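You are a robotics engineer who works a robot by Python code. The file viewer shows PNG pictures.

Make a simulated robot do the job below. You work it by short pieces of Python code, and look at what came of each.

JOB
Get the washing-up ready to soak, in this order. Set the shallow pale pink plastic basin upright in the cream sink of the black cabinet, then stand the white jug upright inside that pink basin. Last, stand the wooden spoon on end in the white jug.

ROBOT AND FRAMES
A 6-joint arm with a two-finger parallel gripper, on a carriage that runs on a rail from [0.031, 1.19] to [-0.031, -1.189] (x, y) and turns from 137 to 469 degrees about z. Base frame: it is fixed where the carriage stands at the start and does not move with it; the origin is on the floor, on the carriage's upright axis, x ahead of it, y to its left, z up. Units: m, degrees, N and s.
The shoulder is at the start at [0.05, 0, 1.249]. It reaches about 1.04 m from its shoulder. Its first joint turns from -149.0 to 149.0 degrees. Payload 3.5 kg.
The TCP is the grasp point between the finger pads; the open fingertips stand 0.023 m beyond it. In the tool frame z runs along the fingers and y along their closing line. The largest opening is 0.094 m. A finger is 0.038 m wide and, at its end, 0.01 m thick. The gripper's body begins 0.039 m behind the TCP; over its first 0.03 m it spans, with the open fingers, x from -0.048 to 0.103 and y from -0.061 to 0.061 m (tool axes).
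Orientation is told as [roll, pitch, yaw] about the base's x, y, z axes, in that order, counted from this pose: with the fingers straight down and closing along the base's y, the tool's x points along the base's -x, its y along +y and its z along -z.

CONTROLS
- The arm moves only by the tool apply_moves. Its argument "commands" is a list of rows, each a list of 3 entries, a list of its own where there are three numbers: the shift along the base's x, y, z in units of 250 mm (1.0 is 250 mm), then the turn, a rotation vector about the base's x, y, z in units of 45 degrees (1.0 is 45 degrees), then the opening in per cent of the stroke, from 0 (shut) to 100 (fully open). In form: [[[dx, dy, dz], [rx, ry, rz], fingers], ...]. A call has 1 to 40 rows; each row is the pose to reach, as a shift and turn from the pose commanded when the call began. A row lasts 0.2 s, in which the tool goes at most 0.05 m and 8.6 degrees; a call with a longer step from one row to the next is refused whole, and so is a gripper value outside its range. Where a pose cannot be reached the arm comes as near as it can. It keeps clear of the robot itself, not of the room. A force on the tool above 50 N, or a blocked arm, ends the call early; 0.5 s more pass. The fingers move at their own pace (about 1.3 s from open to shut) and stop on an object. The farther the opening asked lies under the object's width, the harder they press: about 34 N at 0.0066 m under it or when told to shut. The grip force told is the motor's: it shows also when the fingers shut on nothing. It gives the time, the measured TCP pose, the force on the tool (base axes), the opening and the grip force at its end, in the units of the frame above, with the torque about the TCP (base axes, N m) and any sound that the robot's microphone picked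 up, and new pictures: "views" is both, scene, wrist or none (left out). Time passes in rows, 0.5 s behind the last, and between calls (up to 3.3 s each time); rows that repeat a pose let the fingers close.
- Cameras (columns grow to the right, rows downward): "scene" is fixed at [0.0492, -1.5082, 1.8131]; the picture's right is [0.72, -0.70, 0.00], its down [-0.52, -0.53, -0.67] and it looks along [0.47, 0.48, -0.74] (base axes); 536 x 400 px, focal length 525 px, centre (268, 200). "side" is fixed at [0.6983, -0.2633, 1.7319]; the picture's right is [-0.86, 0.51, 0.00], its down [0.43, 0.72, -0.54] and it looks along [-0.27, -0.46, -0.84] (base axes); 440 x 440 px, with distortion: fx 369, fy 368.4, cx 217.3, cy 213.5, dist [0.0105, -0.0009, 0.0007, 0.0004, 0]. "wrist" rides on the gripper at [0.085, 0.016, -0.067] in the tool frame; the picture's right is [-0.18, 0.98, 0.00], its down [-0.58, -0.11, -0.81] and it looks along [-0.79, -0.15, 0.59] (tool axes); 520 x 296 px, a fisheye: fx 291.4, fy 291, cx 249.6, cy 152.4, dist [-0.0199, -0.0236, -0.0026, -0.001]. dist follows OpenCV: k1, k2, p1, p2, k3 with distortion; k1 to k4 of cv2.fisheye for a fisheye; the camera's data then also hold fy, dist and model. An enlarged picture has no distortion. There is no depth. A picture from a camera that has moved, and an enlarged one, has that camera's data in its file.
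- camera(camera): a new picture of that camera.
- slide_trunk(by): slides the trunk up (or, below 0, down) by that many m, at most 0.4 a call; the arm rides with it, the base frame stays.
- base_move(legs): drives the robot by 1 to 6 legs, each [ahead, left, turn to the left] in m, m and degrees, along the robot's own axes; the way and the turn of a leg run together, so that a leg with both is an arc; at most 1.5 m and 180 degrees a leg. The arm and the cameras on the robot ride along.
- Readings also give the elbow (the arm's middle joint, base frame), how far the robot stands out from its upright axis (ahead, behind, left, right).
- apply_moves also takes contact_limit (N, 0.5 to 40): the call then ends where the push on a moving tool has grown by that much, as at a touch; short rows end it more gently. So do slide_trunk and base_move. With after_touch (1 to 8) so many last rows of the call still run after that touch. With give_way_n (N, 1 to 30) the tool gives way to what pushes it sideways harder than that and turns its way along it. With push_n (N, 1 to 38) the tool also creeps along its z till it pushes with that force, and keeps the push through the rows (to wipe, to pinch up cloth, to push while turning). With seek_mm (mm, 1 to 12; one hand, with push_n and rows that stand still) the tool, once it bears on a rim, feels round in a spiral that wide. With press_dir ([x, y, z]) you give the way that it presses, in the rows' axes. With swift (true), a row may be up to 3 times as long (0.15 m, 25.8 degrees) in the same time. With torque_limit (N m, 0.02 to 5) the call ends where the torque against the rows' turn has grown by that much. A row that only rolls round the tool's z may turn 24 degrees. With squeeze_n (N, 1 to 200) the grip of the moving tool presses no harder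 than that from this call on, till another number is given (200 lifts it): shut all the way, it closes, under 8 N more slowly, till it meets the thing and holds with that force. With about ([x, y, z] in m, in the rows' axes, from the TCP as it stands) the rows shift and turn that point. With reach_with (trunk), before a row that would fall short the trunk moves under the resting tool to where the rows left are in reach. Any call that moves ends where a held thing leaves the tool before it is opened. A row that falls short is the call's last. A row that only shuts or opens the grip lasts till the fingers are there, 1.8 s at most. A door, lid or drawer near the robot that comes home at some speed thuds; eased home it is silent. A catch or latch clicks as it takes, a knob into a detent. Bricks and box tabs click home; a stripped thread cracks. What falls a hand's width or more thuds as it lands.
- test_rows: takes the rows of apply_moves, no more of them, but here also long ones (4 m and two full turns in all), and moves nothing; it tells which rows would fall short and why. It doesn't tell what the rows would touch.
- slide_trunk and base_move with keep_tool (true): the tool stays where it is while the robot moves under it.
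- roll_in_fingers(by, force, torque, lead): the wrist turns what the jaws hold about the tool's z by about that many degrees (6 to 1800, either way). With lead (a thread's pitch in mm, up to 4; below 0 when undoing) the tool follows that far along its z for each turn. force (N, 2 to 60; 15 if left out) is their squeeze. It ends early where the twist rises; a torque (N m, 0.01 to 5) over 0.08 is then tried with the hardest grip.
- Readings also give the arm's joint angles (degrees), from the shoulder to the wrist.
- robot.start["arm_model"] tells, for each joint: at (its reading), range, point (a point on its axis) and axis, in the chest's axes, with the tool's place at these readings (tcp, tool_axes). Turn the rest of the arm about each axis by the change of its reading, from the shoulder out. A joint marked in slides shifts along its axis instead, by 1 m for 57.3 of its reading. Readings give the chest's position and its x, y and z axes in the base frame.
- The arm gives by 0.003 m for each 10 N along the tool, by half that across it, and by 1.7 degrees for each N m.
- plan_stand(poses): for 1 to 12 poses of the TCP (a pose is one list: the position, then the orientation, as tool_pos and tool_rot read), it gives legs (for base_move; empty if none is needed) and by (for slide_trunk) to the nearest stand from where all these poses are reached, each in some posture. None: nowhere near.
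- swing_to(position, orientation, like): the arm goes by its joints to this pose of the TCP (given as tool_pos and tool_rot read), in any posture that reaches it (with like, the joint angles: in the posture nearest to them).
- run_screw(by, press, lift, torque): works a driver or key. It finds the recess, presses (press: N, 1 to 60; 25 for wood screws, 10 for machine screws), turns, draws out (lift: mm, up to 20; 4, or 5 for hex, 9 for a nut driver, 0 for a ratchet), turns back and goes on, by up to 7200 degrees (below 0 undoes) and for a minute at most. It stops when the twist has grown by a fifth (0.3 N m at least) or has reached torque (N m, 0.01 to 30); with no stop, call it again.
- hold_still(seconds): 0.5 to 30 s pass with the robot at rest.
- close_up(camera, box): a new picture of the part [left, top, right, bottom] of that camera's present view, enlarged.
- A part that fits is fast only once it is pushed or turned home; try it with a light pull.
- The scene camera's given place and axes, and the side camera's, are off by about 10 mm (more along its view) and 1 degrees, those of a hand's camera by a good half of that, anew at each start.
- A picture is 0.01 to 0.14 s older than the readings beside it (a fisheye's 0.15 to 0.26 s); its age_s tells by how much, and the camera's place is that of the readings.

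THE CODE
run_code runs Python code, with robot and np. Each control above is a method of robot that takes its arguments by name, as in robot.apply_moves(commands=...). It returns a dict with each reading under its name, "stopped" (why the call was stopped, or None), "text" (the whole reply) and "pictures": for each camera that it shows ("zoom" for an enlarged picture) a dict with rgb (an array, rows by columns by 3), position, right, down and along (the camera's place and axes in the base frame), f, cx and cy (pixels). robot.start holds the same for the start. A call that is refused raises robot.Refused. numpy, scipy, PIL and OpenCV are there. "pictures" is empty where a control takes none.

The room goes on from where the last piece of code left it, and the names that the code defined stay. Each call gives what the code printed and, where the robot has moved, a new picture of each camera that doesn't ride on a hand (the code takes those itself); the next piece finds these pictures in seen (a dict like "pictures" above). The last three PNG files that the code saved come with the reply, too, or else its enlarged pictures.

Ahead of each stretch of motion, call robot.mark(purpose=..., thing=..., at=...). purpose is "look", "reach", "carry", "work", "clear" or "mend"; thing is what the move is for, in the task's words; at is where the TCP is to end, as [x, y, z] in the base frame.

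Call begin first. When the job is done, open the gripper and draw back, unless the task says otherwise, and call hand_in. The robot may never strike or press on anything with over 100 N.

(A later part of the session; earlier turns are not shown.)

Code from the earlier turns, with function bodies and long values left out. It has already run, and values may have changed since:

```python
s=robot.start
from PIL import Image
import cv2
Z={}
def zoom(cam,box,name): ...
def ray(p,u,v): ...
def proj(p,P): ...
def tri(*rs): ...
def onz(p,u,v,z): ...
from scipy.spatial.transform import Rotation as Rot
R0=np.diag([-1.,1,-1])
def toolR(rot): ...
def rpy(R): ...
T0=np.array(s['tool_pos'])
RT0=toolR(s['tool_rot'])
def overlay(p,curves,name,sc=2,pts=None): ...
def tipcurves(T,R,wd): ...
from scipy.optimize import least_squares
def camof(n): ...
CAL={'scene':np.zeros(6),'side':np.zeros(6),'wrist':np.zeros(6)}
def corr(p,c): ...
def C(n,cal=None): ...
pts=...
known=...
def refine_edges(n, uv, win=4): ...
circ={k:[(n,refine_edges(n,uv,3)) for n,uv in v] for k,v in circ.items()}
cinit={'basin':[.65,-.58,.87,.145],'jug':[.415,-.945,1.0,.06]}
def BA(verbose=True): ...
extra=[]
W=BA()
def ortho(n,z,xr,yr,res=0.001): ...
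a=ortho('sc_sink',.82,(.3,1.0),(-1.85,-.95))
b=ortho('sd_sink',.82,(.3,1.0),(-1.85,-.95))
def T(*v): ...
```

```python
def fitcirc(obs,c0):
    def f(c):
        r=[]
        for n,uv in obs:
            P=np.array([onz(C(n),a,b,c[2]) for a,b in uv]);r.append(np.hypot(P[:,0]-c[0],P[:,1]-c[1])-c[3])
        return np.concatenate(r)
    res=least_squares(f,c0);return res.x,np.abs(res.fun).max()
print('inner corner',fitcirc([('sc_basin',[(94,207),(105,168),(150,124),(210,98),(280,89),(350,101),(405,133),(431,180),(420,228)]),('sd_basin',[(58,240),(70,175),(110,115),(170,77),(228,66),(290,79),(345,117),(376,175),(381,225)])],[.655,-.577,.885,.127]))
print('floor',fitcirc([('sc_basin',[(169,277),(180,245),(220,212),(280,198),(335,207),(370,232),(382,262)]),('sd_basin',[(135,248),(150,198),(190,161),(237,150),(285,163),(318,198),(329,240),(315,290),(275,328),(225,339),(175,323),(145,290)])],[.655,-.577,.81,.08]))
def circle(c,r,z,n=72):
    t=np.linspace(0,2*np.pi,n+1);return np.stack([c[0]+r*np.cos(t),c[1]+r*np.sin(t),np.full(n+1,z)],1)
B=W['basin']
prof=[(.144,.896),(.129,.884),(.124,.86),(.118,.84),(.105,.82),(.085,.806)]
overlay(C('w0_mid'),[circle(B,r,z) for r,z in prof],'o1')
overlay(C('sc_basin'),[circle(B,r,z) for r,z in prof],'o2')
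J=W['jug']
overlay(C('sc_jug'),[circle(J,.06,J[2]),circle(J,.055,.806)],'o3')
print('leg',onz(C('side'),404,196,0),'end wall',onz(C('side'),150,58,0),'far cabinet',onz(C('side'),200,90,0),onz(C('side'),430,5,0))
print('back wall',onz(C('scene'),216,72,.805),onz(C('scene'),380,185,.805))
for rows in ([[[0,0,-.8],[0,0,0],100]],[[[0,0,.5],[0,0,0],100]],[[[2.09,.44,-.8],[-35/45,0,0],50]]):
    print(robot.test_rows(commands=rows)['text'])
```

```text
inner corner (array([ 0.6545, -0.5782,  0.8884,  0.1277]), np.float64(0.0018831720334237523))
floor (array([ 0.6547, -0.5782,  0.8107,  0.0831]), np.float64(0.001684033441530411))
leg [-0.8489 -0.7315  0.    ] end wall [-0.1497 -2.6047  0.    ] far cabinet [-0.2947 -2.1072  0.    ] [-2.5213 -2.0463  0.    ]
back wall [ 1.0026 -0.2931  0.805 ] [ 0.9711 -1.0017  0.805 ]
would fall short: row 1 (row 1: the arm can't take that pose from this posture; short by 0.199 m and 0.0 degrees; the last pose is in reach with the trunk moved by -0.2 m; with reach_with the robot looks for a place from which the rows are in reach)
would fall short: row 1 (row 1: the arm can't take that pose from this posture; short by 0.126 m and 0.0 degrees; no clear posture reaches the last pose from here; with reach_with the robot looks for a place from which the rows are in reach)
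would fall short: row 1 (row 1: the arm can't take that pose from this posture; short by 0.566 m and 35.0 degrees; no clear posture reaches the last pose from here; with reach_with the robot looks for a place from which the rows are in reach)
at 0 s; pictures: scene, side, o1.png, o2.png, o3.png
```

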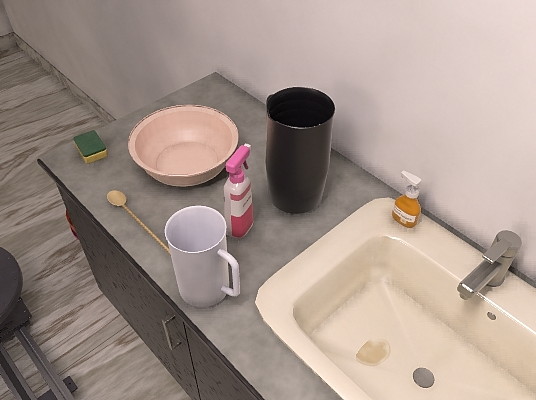

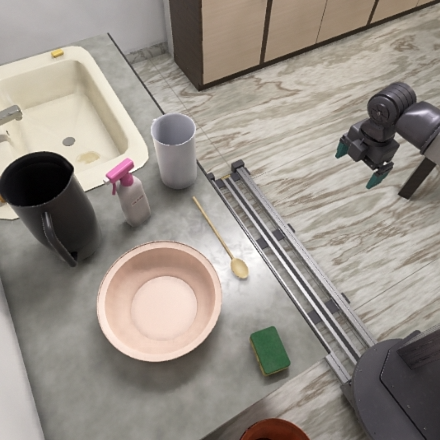

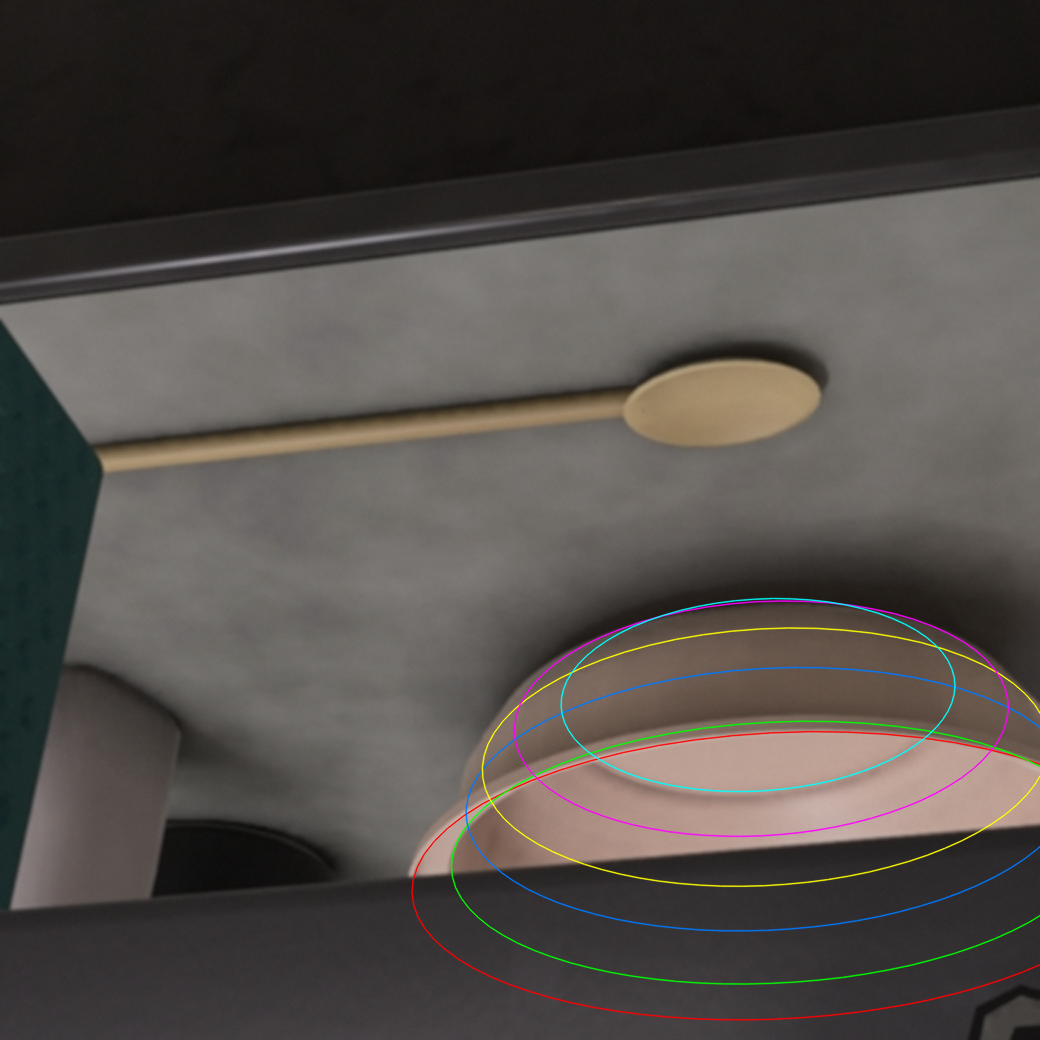

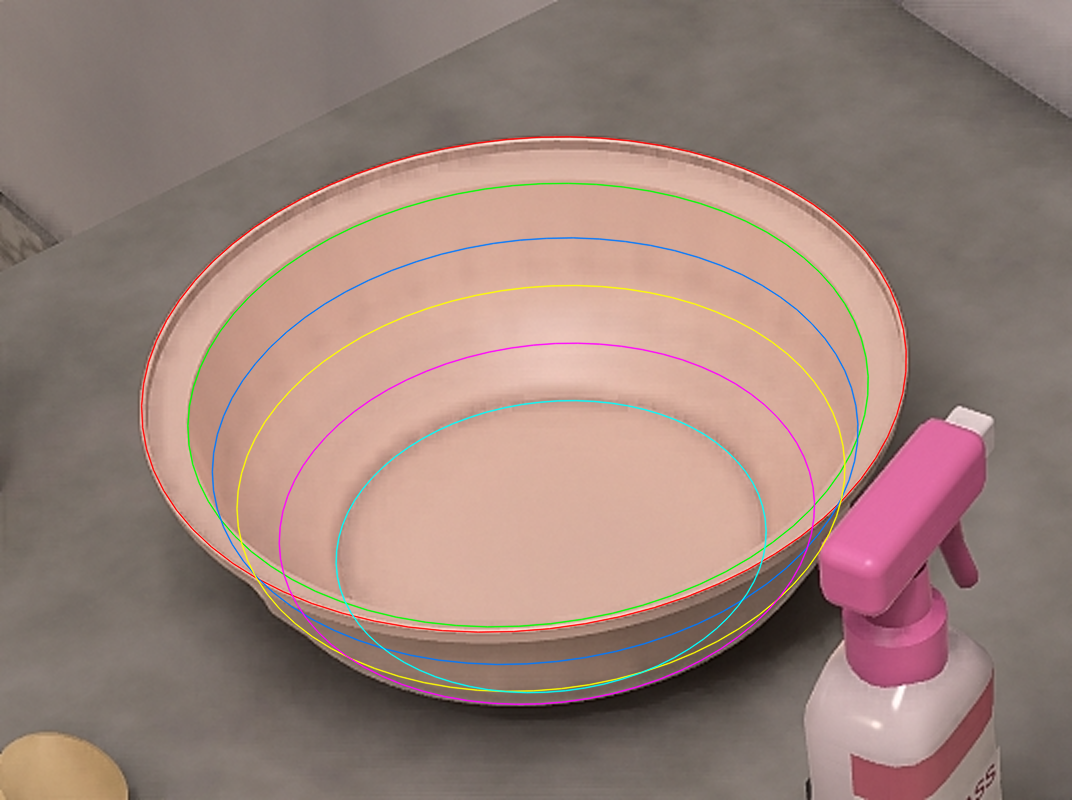

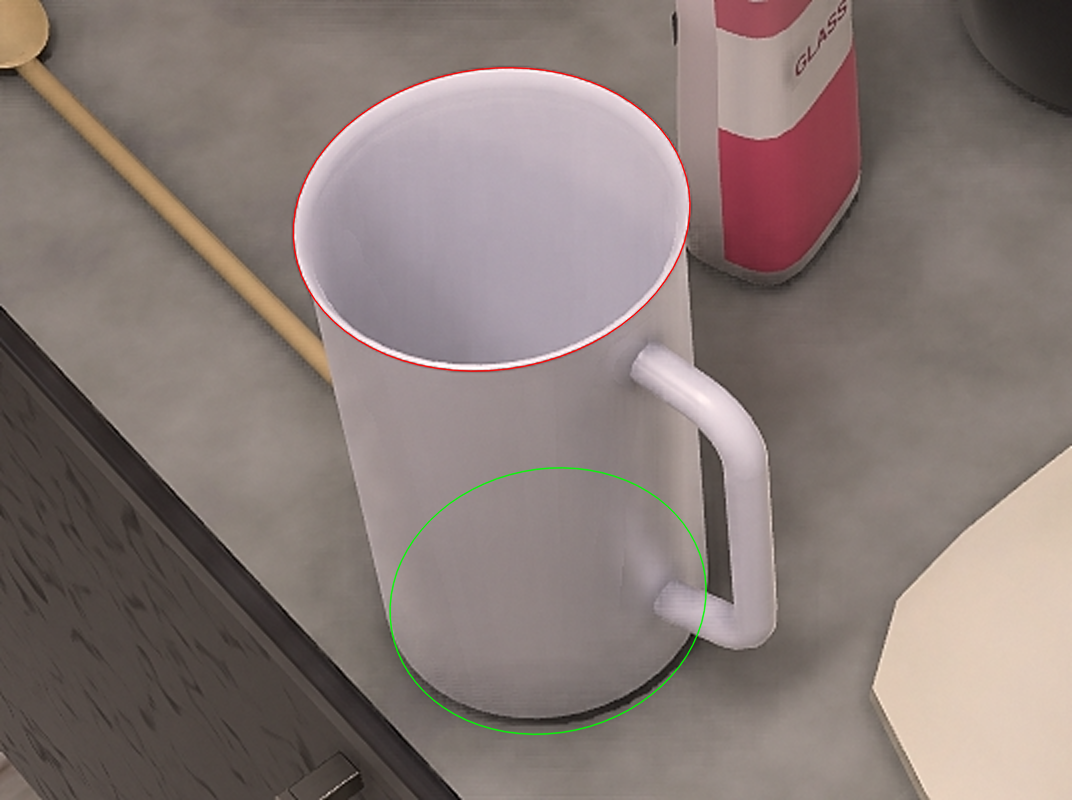

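```python
for dz in (-.002,-.005,-.01,-.02,-.04,.1):
    print(dz,robot.test_rows(commands=[[[0,0,dz/.25],[0,0,0],100]])['text'])
rows=[[[2.09*t,.63*t,0],[-30/45*t,0,0],50] for t in np.linspace(0,1,15)[1:]]
r=robot.test_rows(commands=rows);print(r)
rows=[[[2.09*t,.63*t,-.4*t],[-30/45*t,0,0],50] for t in np.linspace(0,1,15)[1:]]
print(robot.test_rows(commands=rows)['text'])
print(toolR([-30,0,0]))
print(robot.plan_stand(poses=[[.655,-.447,.875,-30,0,0]]))
print(robot.plan_stand(poses=[[.66,-1.28,.76,-30,0,0]]))
print(robot.plan_stand(poses=[[.66,-1.42,.96]+rpy(Rot.from_euler('x',-72,degrees=True).as_matrix()@toolR([0,0,90])).tolist()]))
# wrist housing size
wc=T0+[0,0,.172];ax=np.array([.1438,-.9896,0]);pa=np.array([.9896,.1438,0])
o,d=ray(C('sd_grip'),205,142);print(tri((o,d),(wc,pa)),wc)
zoom('side',[320,60,440,180],'sd_grip2')
def ring(c,a,r):
    a=a/np.linalg.norm(a);u=np.cross(a,[.3,.2,.9]);u/=np.linalg.norm(u);v=np.cross(a,u);t=np.linspace(0,2*np.pi,49)[:,None];return c+r*(np.cos(t)*u+np.sin(t)*v)
overlay(C('sd_grip'),[ring(wc+pa*.045,pa,.033),ring(wc-ax*.1,ax,.045),np.array([T0+RT0@q for q in [[-.048,-.015,-.045],[-.048,.015,-.045],[-.048,.015,-.08],[-.048,-.015,-.08],[-.048,-.015,-.045]]])],'o1')
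```

```text
-0.002 every row is in reach
-0.005 would fall short: row 1 (row 1: the arm can't take that pose from this posture; short by 0.005 m and 0.0 degrees; no clear posture reaches the last pose from here; with reach_with the robot looks for a place from which the rows are in reach)
-0.01 would fall short: row 1 (row 1: the arm can't take that pose from this posture; short by 0.01 m and 0.0 degrees; no clear posture reaches the last pose from here; with reach_with the robot looks for a place from which the rows are in reach)
-0.02 would fall short: row 1 (row 1: the arm can't take that pose from this posture; short by 0.02 m and 0.0 degrees; no clear posture reaches the last pose from here; with reach_with the robot looks for a place from which the rows are in reach)
-0.04 would fall short: row 1 (row 1: the arm can't take that pose from this posture; short by 0.039 m and 0.0 degrees; no clear posture reaches the last pose from here; with reach_with the robot looks for a place from which the rows are in reach)
0.1 would fall short: row 1 (row 1: the arm can't take that pose from this posture; short by 0.101 m and 0.0 degrees; the last pose is in reach with the trunk moved by 0.1 m; with reach_with the robot looks for a place from which the rows are in reach)
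{'stopped': None, 'text': "would fall short: row 5, 6, 7, 8, 9, 10, 11, 12, 13, 14 (row 5: the arm can't take that pose from this posture; short by 0.042 m and 2.0 degrees; no clear posture reaches the last pose from here; it does with the tool turned by [30.0, 0.0, 0.0] degrees about the base axes; with reach_with the robot looks for a place from which the rows are in reach)", 'would fall short': "row 5, 6, 7, 8, 9, 10, 11, 12, 13, 14 (row 5: the arm can't take that pose from this posture; short by 0.042 m and 2.0 degrees; no clear posture reaches the last pose from here; it does with the tool turned by [30.0, 0.0, 0.0] degrees about the base axes; with reach_with the robot looks for a place from which the rows are in reach)", 'pictures': {}}
would fall short: row 1, 2, 3, 4, 5, 6, 7, 8, 9, 10, 11, 12, 13, 14 (row 1: the arm can't take that pose from this posture; short by 0.03 m and 2.0 degrees; no clear posture reaches the last pose from here; with reach_with the robot looks for a place from which the rows are in reach)
[[-1.     0.     0.   ]
 [ 0.     0.866 -0.5  ]
 [ 0.    -0.5   -0.866]]
{'stopped': None, 'text': 'legs: None\nby: None', 'legs': None, 'by': None, 'pictures': {}}
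{'stopped': None, 'text': 'legs: None\nby: None', 'legs': None, 'by': None, 'pictures': {}}
{'stopped': None, 'text': 'legs: None\nby: None', 'legs': None, 'by': None, 'pictures': {}}
(array([ 0.1719, -0.5504,  1.2486]), [0.0004893143309844161, 0.0004893107501929644]) [ 0.1318 -0.5567  1.2488]
sd_grip2 {'position': array([ 0.6983, -0.2633,  1.7319]), 'right': array([-0.8585,  0.5129,  0.    ]), 'down': array([ 0.4331,  0.725 , -0.5355]), 'along': array([-0.2746, -0.4597, -0.8445]), 'f': 1352.8, 'cx': -374.3, 'cy': 562.7, 'age_s': 0.09, 'rgb': (440, 440, 3)}
at 0 s; pictures: scene, side, sd_grip2.png, o1.png
```

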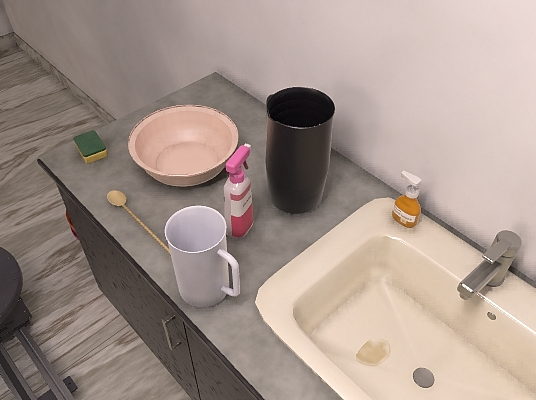

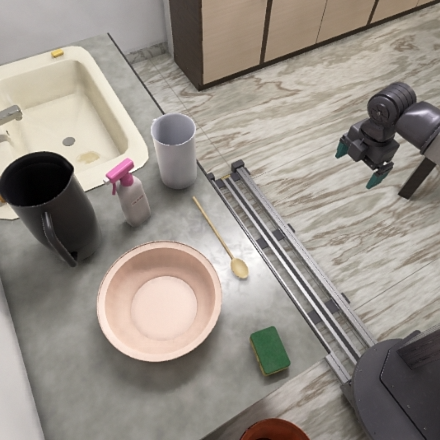

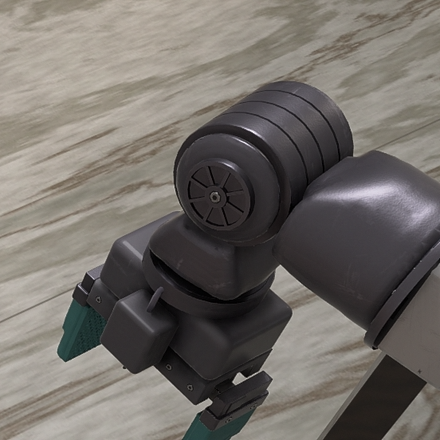

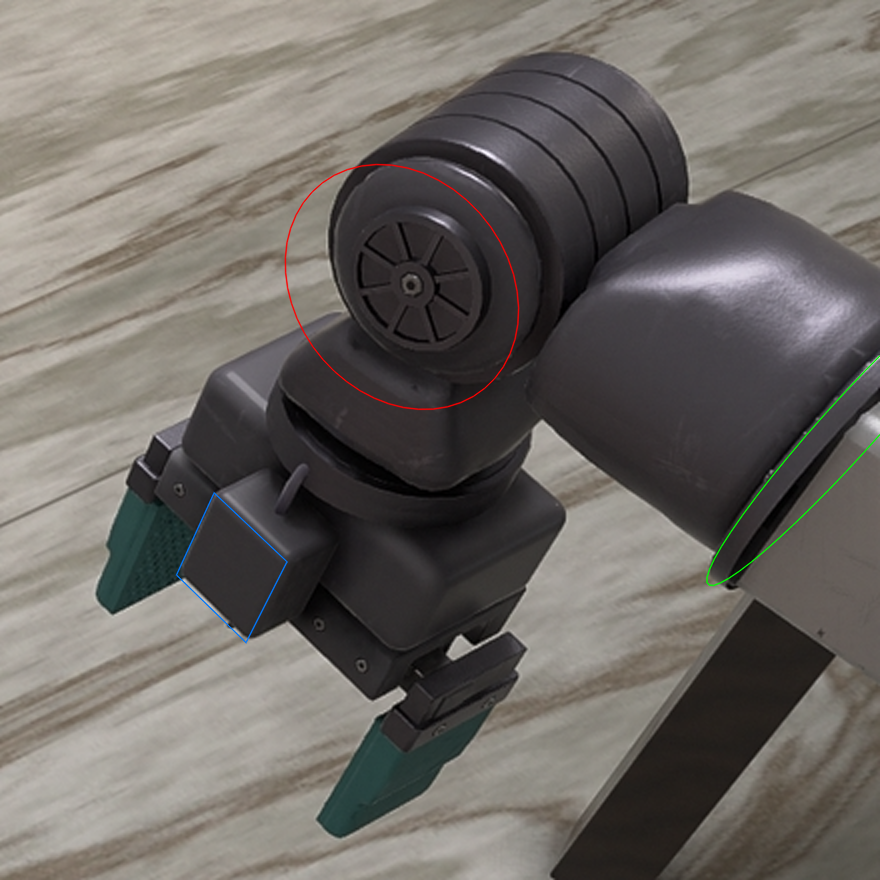

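```python
from scipy.spatial.transform import Slerp
from scipy.interpolate import CubicSpline
LW=0.172
ST={'p':T0.copy(),'R':RT0.copy(),'g':100.,'last':s}
def show(r):
    ST['last']=r
    print({k:r.get(k) for k in ['stopped','time','tool_pos','tool_rot','wrist_force','torque','width','grip_force','joint angles','robot x, y, heading','chest position']})
    for l in r['text'].split('\n'):
        if not l.startswith(('time','tool_','wrist_force','torque','width','grip_force','joint angles','elbow','trunk travel','robot x','stands out','chest')): print('  |',l)
def plan(way,R1=None,g=None,step=.042,rstep=7.0,rspan=(0,1),gspan=(0,1),nmin=2):
    # way: xy waypoints of the TCP; z follows from the wrist centre keeping its height
    p0,Ra=ST['p'],ST['R'];R1=Ra if R1 is None else R1;g=ST['g'] if g is None else g
    wz=p0[2]-LW*Ra[2,2]
    P=np.array([p0[:2]]+[np.array(q[:2],float) for q in way]);d=np.r_[0,np.cumsum(np.linalg.norm(np.diff(P,axis=0),axis=1)+1e-6)]
    cs=CubicSpline(d/d[-1],P,bc_type='natural');rv=Rot.from_matrix(R1@Ra.T).as_rotvec()
    for n in range(nmin,41):
        t=np.linspace(0,1,n+1);a=min(.5,2.5/n)
        u=np.where(t<a,t*t/(2*a),np.where(t>1-a,1-a-(1-t)**2/(2*a),t-a/2))/(1-a)
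        ur=np.clip((u-rspan[0])/(rspan[1]-rspan[0]),0,1);ug=np.clip((u-gspan[0])/(gspan[1]-gspan[0]),0,1)
        Rs=[Rot.from_rotvec(rv*k).as_matrix()@Ra for k in ur]
        Q=np.array([[*cs(k),wz+LW*Rk[2,2]] for k,Rk in zip(u,Rs)])
        if np.linalg.norm(np.diff(Q,axis=0),axis=1).max()<=step and np.diff(ur).max()*np.degrees(np.linalg.norm(rv))<=rstep: break
    else: raise ValueError('too long')
    rows=[[((Q[i]-p0)/.25).tolist(),(np.degrees(rv*ur[i])/45).tolist(),float(ST['g']+(g-ST['g'])*ug[i])] for i in range(1,n+1)]
    return dict(rows=rows,Q=Q,Rs=Rs,g=g)
def run(pl,**kw):
    r=robot.apply_moves(commands=pl['rows'],**kw);show(r)
    if r['stopped']: ST.update(p=np.array(r['tool_pos']),R=toolR(r['tool_rot']),g=pl['g'])
    else: ST.update(p=pl['Q'][-1].copy(),R=pl['Rs'][-1],g=pl['g'])
    return r
def trunk(by,**kw):
    z0=ST['last']['chest position'][2];r=robot.slide_trunk(by=float(by),**kw);show(r)
    ST['p']=ST['p']+[0,0,r['chest position'][2]-z0];return r
def grip(g,**kw):
    r=robot.apply_moves(commands=[[[0,0,0],[0,0,0],g]],**kw);show(r);ST['g']=g;return r
def pic(cam,name):
    p=robot.camera(camera=cam)['pictures'][cam];Z[name]=p;return p
def zoom(cam,box,name,save=True):
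    p=robot.close_up(camera=cam,box=[int(b) for b in box])['pictures']['zoom'];Z[name]=p
    if save: Image.fromarray(p['rgb']).save(name+'.png')
    return p
Rb=toolR([-30,0,0])
pl=plan([(.655,-.449)],Rb,g=88)
print(len(pl['rows']),pl['Q'][-1]);print(robot.test_rows(commands=pl['rows'])['text'])
```

```text
16 [ 0.655  -0.449   1.0998]
every row is in reach
at 0 s; pictures: scene, side
```

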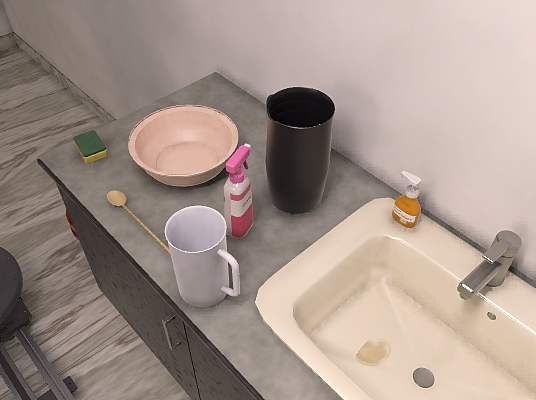

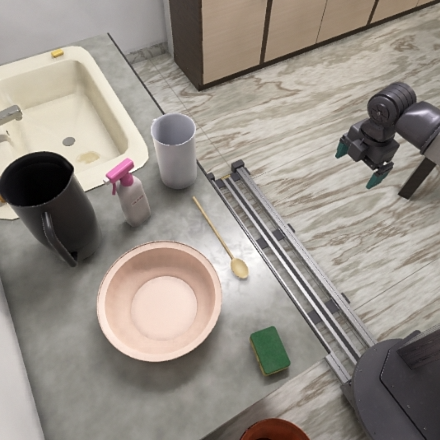

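```python
robot.mark(purpose='reach',thing='shallow pale pink plastic basin',at=[.655,-.449,.878])
r=run(pl)
pic('wrist','w1');pic('scene','scene1');pic('side','side1')
T1=np.array(r['tool_pos']);RT1=toolR(r['tool_rot']);wd1=r['width']
uv=proj(C('scene1'),T1)[0];print(uv)
zoom('scene',[uv[0]-50,max(0,uv[1]-40),uv[0]+50,max(0,uv[1]-40)+75],'sc_f1',False)
uv=proj(C('side1'),T1)[0];print(uv)
zoom('side',[uv[0]-50,uv[1]-50,uv[0]+50,min(440,uv[1]+50)],'sd_f1',False)
overlay(C('sc_f1'),tipcurves(T1,RT1,wd1),'o1');overlay(C('sd_f1'),tipcurves(T1,RT1,wd1),'o2')
overlay(C('w1'),[circle(B,B[3],B[2]),circle(B,.083,.811),circle(J,.06,J[2])]+tipcurves(T1,RT1,wd1),'o3')
```

```text
{'stopped': None, 'time': 3.8, 'tool_pos': [0.6538, -0.4506, 1.1003], 'tool_rot': [-30.1, 0.0, -0.1], 'wrist_force': [-0.9, -0.5, 0.3], 'torque': [-0.03, 0.0, 0.0], 'width': 0.084, 'grip_force': 0.1, 'joint angles': [31.1, 0.0, 8.7, 8.7, -26.4, -75.1, -27.4], 'robot x, y, heading': [0.0022, 0.0003, 0.4], 'chest position': [0.0005, -0.0002, 1.2494]}
  | joints allow a turn about the tool's z of: [200.0, -140.0]
[142.194  50.486]
[179.4265 316.0313]
at 4 s; pictures: scene, side, o1.png, o2.png, o3.png
```

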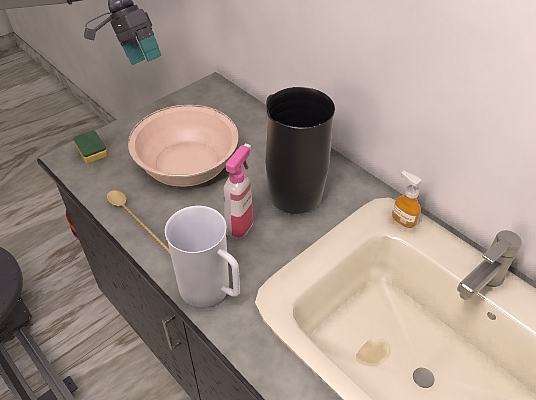

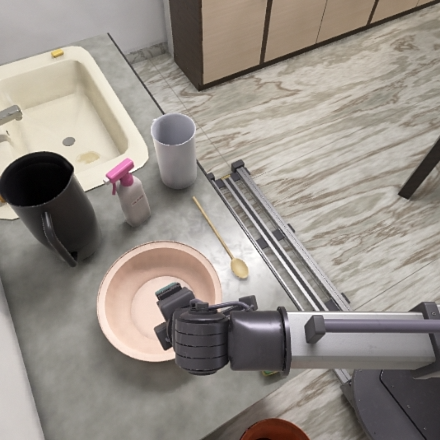

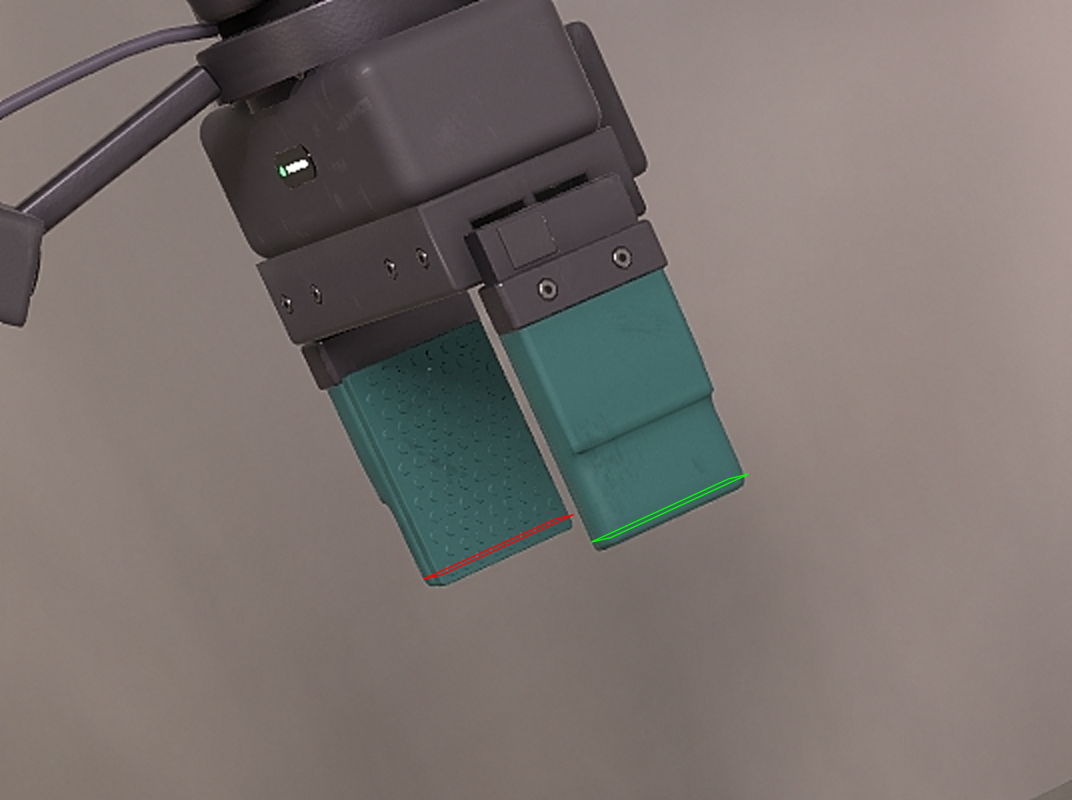

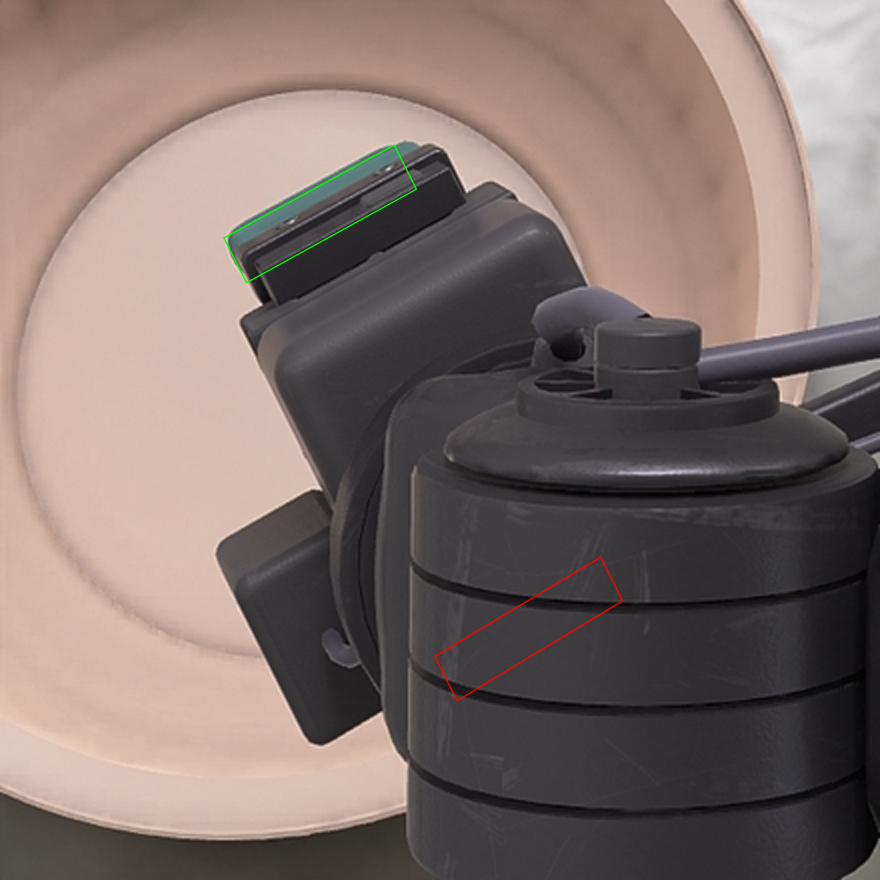

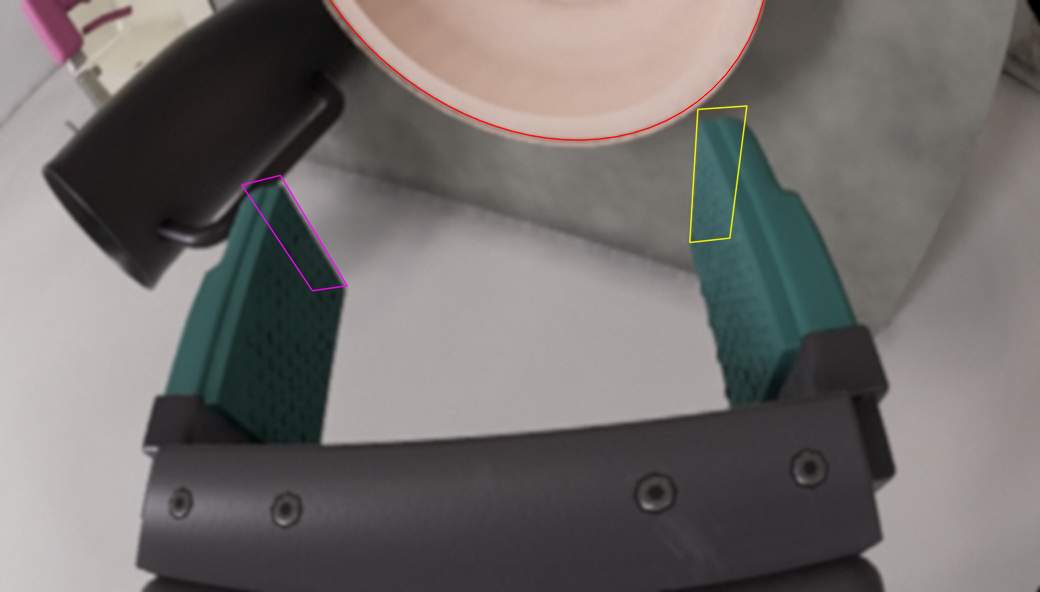

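```python
known=[k for k in known if k[0]!='w0']
known+=[('sc_f1',597/2,551/2,T1+RT1@[.019,-wd1/2-.003,.023]),('sc_f1',745/2,486/2,T1+RT1@[-.019,-wd1/2-.009,.023]),('sc_f1',572/2,526/2,T1+RT1@[-.019,wd1/2,.023]),('sc_f1',442/2,586/2,T1+RT1@[.019,wd1/2,.023])]
def snap(n,P,win=6,sign=-1,cen=None):
    from scipy.ndimage import map_coordinates
    im=Z[n]['rgb'].astype(np.float32);g=cv2.GaussianBlur(im[...,0],(0,0),.7)
    uv=proj(C(n),P);tt=np.gradient(uv,axis=0);nn=np.stack([tt[:,1],-tt[:,0]],1);nn/=np.linalg.norm(nn,axis=1)[:,None]
    c=uv.mean(0);out=[]
    for p0,v in zip(uv,nn):
        if v@(p0-c)<0: v=-v
        if not(8<p0[0]<g.shape[1]-8 and 8<p0[1]<g.shape[0]-8): continue
        ss=np.arange(-win,win+.01,.25);val=map_coordinates(g,[p0[1]+ss*v[1],p0[0]+ss*v[0]],order=1)
        out.append(p0+ss[np.argmax(sign*np.gradient(val))]*v)
    return np.array(out)
e=snap('w1',circle(B,B[3],B[2],100));print(len(e))
circ['basin'].append(('w1',e))
pts['backcorner']=[('scene',216,72),('w1',884/2,331/2)]
W=BA();B=W['basin'];J=W['jug']
```

```text
41
cost 63.9775266261439
scene [ 0.0002 -0.0085  0.0164] [ 0.7838  0.4413 -0.1899]
side [ 0.0012  0.0003 -0.0026] [-0.6107  0.4878 -0.0033]
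wrist [-0.0005 -0.0036 -0.0005] [-0.3253  0.0968  0.6883]
drain [ 0.6725 -1.3801  0.6826] sd [0.0028 0.0032 0.0038] [[-0.1, 0.0], [-0.1, -0.0]]
stain [ 0.6384 -1.265   0.6865] sd [0.0025 0.0029 0.0035] [[-0.0, 0.0], [-0.0, -0.0]]
spoonbowl [ 0.4367 -0.5655  0.8172] sd [0.0013 0.0015 0.0016] [[-1.0, 0.9], [0.5, 1.5], [-0.4, 0.3]]
spoonneck [ 0.4353 -0.5972  0.8137] sd [0.0017 0.0016 0.0018] [[1.1, 1.8], [4.5, 2.9], [-0.5, 0.7]]
corner [ 0.3693 -0.2757  0.8065] sd [0.0013 0.0016 0.0017] [[-0.1, -1.6], [-0.3, -0.1], [-0.0, -0.3]]
sp1 [ 0.4735 -0.301   0.8366] sd [0.0013 0.0016 0.0025] [[0.2, -0.0], [0.1, -0.0]]
sp2 [ 0.5317 -0.314   0.8371] sd [0.0013 0.0016 0.0025] [[-0.8, 0.1], [-0.4, 0.0]]
sp3 [ 0.513  -0.4033  0.8374] sd [0.0013 0.0016 0.0024] [[-0.9, 0.1], [-0.4, 0.0]]
sp4 [ 0.4535 -0.3906  0.8366] sd [0.0013 0.0016 0.0023] [[-1.1, 0.1], [-0.5, 0.1]]
aerator [ 0.7822 -1.3591  0.8678] sd [0.0028 0.003  0.0031] [[0.6, -0.4], [0.7, 0.2]]
overflow [ 0.8429 -1.4145  0.7873] sd [0.003  0.0033 0.0035] [[-0.2, 0.1], [-0.2, -0.1]]
h_top [ 0.3418 -0.868   0.6906] sd [0.002  0.0021 0.0029] [[-0.4, 0.9], [0.2, 0.4]]
h_topbase [ 0.3669 -0.8715  0.6879] sd [0.002  0.0021 0.0029] [[0.2, -0.5], [-0.2, -0.3]]
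h_bot [ 0.3395 -0.8693  0.5528] sd [0.0021 0.0023 0.0037] [[-0.3, 0.5], [0.2, 0.3]]
soap [ 0.5572 -1.7091  0.8195] sd [0.0031 0.0094 0.0059] [[0.1, -0.3], [0.1, -0.1]]
backcorner [ 1.0137 -0.2805  0.7951] sd [0.0063 0.0038 0.0054] [[-0.2, 0.7], [-0.0, 0.4]]
basin [ 0.6573 -0.5766  0.8971  0.145 ] [0.001  0.0013 0.0013 0.0004]
jug [ 0.4273 -0.9281  1.0157  0.0601] [0.0013 0.0015 0.0013 0.0002]
known sd_fing [-4.  -1.8]
known sd_fing [-1.2  1.6]
known sc_f1 [-1.   0.9]
known sc_f1 [-1.   0.7]
known sc_f1 [-0.5  0.2]
known sc_f1 [-1.4  0.2]
at 4 s; pictures: none, as the robot has not moved
```

```python
r=trunk(.879-ST['p'][2])
pic('wrist','w2');Image.fromarray(Z['w2']['rgb']).resize((1040,592)).save('o1.png')
zoom('scene',[110,60,260,200],'sc_b2')
```

```text
{'stopped': None, 'time': 6.6, 'tool_pos': [0.654, -0.4493, 0.8796], 'tool_rot': [-30.1, -0.1, -0.1], 'wrist_force': [0.4, -0.1, -0.5], 'torque': [-0.02, 0.02, -0.02], 'width': 0.084, 'grip_force': 0.1, 'joint angles': [31.1, 0.0, 8.7, 8.7, -26.4, -75.0, -27.4], 'robot x, y, heading': [0.0022, 0.0003, 0.4], 'chest position': [-0.0003, -0.0003, 1.0274]}
at 7 s; pictures: scene, side, o1.png, sc_b2.png
```

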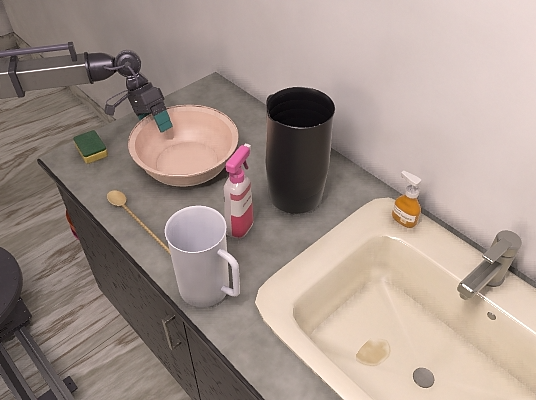

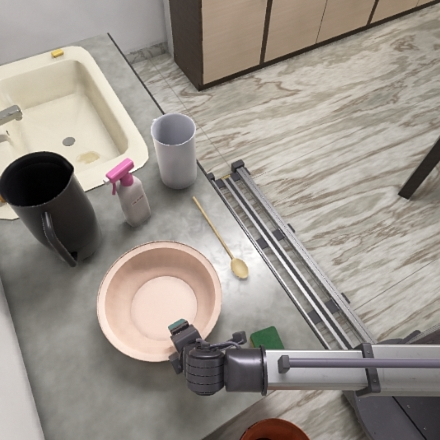

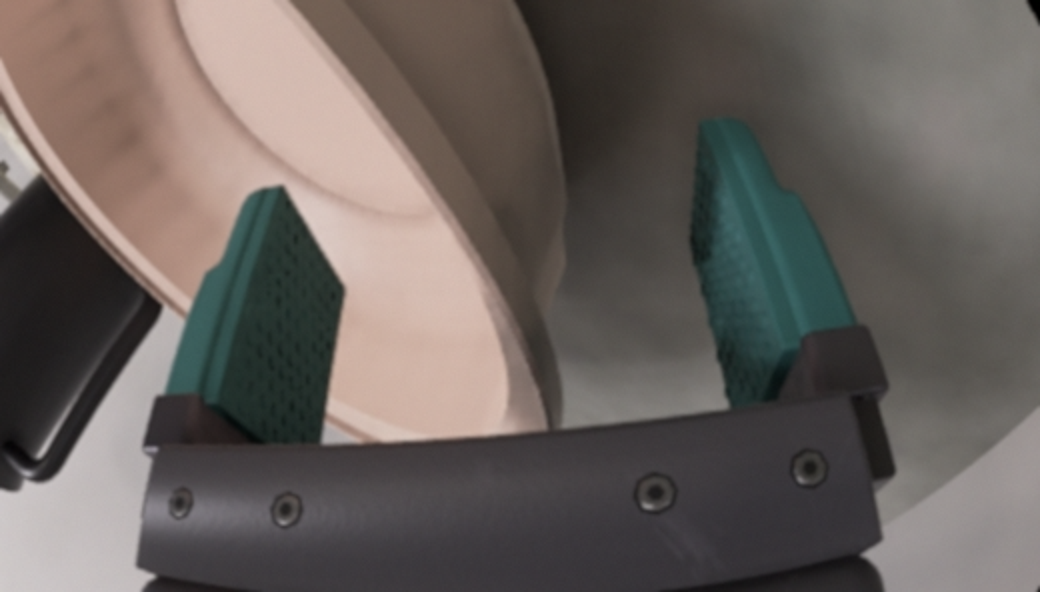

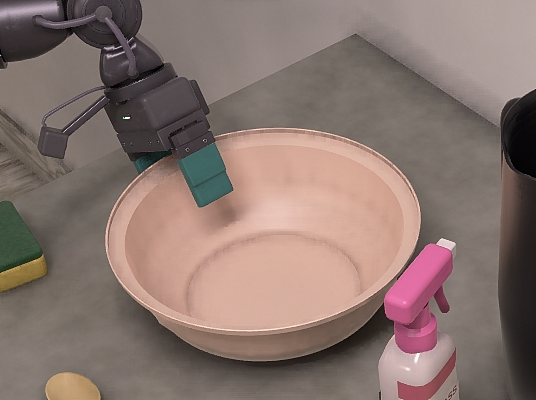

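```python
r=grip(0)
pic('wrist','w3');Image.fromarray(Z['w3']['rgb']).resize((1040,592)).save('o1.png')
zoom('scene',[110,60,260,200],'sc_b3',False);overlay(C('sc_b3'),[circle(B,B[3],B[2])],'o2')
```

```text
{'stopped': None, 'time': 8.2, 'tool_pos': [0.654, -0.4493, 0.8797], 'tool_rot': [-29.8, 0.0, -0.2], 'wrist_force': [-0.2, 0.5, -0.3], 'torque': [0.17, -0.02, -0.03], 'width': 0.0116, 'grip_force': 34.1, 'joint angles': [31.1, 0.0, 8.7, 8.7, -26.2, -75.1, -27.5], 'robot x, y, heading': [0.0022, 0.0003, 0.4], 'chest position': [-0.0003, -0.0004, 1.0278]}
  | mean force: [0.01, -0.32, -0.03]
  | joints allow a turn about the tool's z of: [200.0, -140.0]
at 8 s; pictures: scene, side, o1.png, o2.png
```

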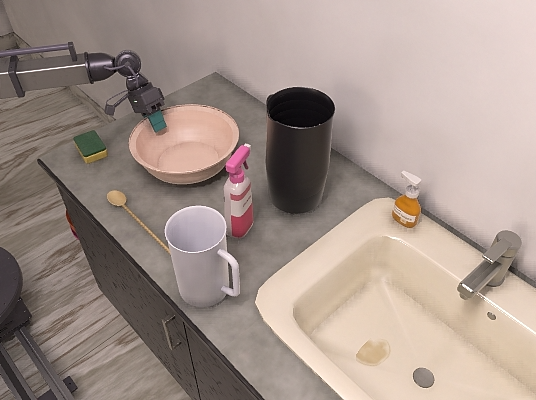

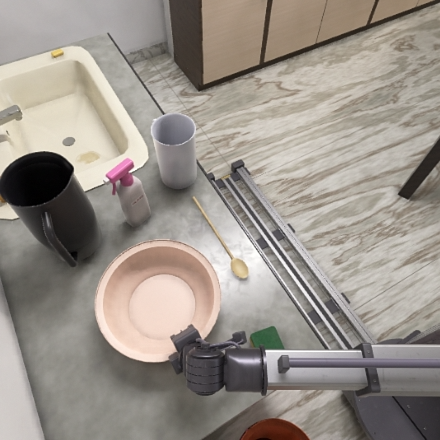

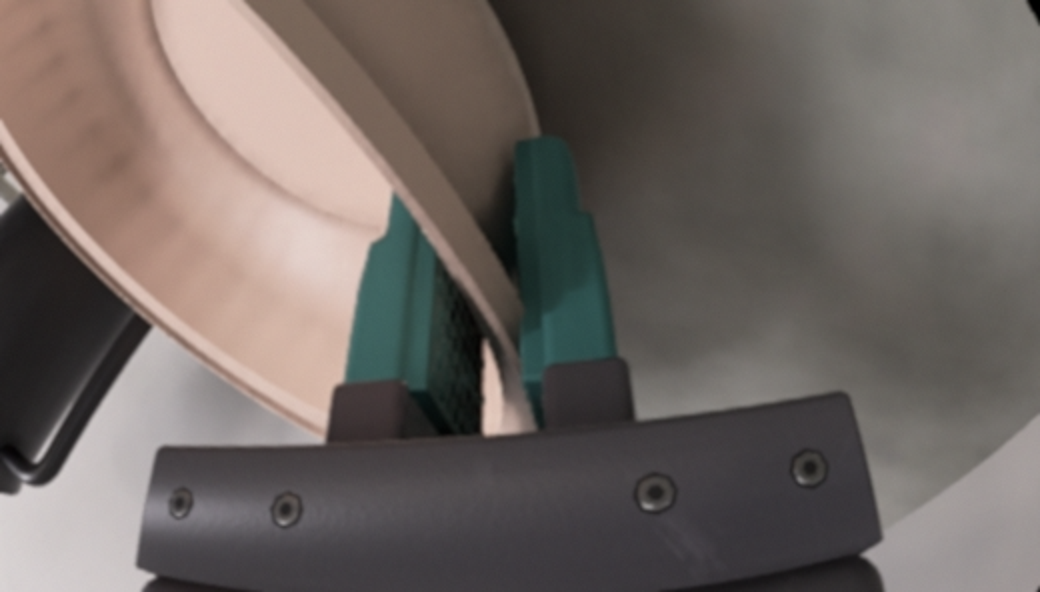

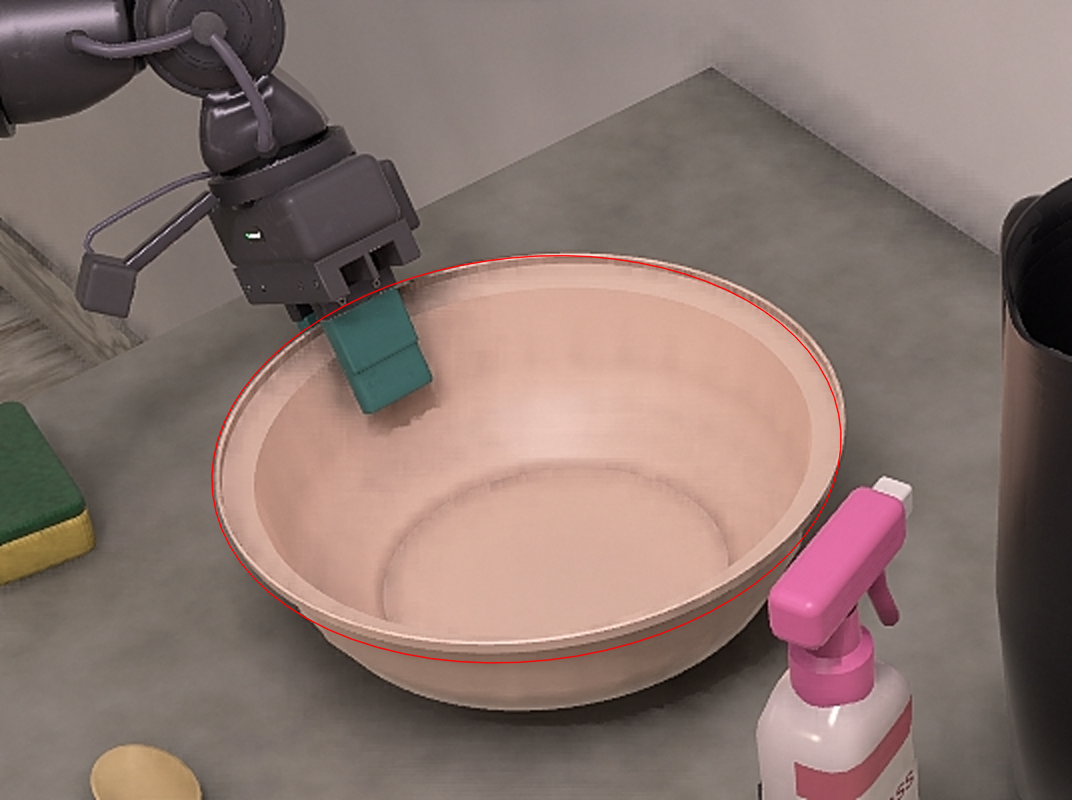

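```python
robot.mark(purpose='carry',thing='shallow pale pink plastic basin',at=[.668,-1.275,.76])
r=trunk(.335)
pic('wrist','w4');Image.fromarray(Z['w4']['rgb']).resize((1040,592)).save('o1.png')
pic('side','side4');pic('scene','scene4')
```

```text
{'stopped': None, 'time': 12.4, 'tool_pos': [0.6547, -0.4508, 1.2134], 'tool_rot': [-30.1, 0.0, -0.1], 'wrist_force': [0.0, -0.9, -1.2], 'torque': [0.18, 0.03, -0.04], 'width': 0.0115, 'grip_force': 34.0, 'joint angles': [31.1, 0.0, 8.7, 8.7, -26.3, -75.1, -27.4], 'robot x, y, heading': [0.0022, 0.0003, 0.4], 'chest position': [0.0005, -0.0, 1.3635]}
at 12 s; pictures: scene, side, o1.png
```

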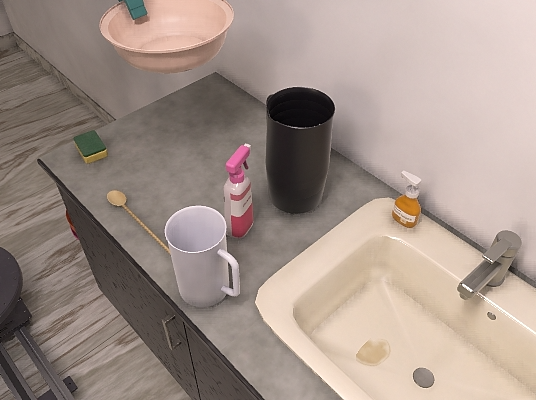

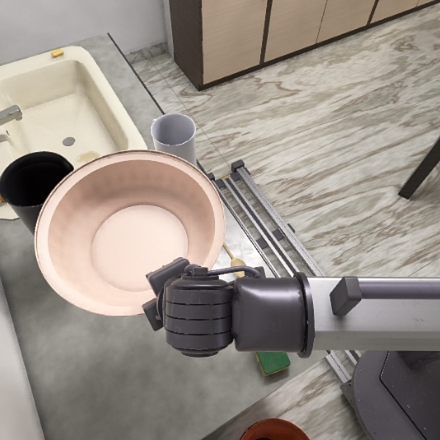

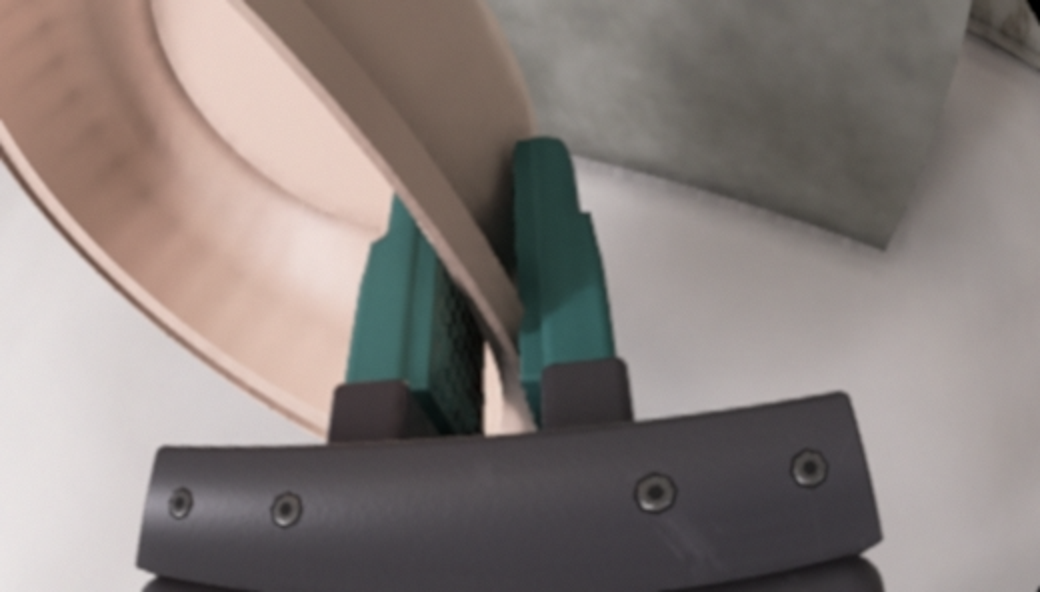

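```python
zoom('side',[25,130,235,340],'sd_b4',False);zoom('scene',[90,0,245,115],'sc_b4',False)
def ring3(c,Rm,r,dz=0,n=72):
    t=np.linspace(0,2*np.pi,n+1);return np.array(c)+np.stack([r*np.cos(t),r*np.sin(t),np.full(n+1,dz)],1)@Rm.T
def fitring(names,c0,rv0,rad,wins=(12,6,3),mask=None):
    x=np.r_[c0,rv0]
    for win in wins:
        Rm=Rot.from_rotvec([x[3],x[4],0]).as_matrix();P=ring3(x[:3],Rm,rad,n=120)
        obs=[(n,[ray(C(n),*q) for q in snap(n,P,win)]) for n in names]
        def f(x):
            nn=Rot.from_rotvec([x[3],x[4],0]).as_matrix()[:,2];r=[]
            for n,rs in obs:
                for o,d in rs:
                    X=o+d*((x[:3]-o)@nn)/(d@nn);r.append(np.linalg.norm(X-x[:3])-rad)
            return np.array(r)
        res=least_squares(f,x,loss='cauchy',f_scale=.0008);x=res.x
    print('ring',x[:3],np.degrees(x[3:]),'med',np.median(np.abs(res.fun)))
    return x[:3],Rot.from_rotvec([x[3],x[4],0]).as_matrix()
cB,RB=fitring(['sd_b4','sc_b4'],[.659,-.577,1.238],[-.06,0],.145)
overlay(C('sd_b4'),[ring3(cB,RB,.145),ring3(cB,RB,.083,-.085)],'o1');overlay(C('sc_b4'),[ring3(cB,RB,.145),ring3(cB,RB,.085,-.091)],'o2')
cBt=ST['R'].T@(cB-ST['p']);RBt=ST['R'].T@RB;print(ST['p'],cB-ST['p'])
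zoom('side',[0,85,70,155],'sd_tap')
print('spout tip',T(('sc_sink',407,192),('sd_sink',46,202)))
```

```text
ring [ 0.6587 -0.5772  1.239 ] [-2.658   0.1209] med 0.0001843945782799561
[ 0.655  -0.449   1.2135] [ 0.0037 -0.1282  0.0255]
spout tip (array([ 0.7692, -1.3515,  0.9144]), array([0.001, 0.001]))
at 12 s; pictures: o1.png, o2.png, sd_tap.png
```

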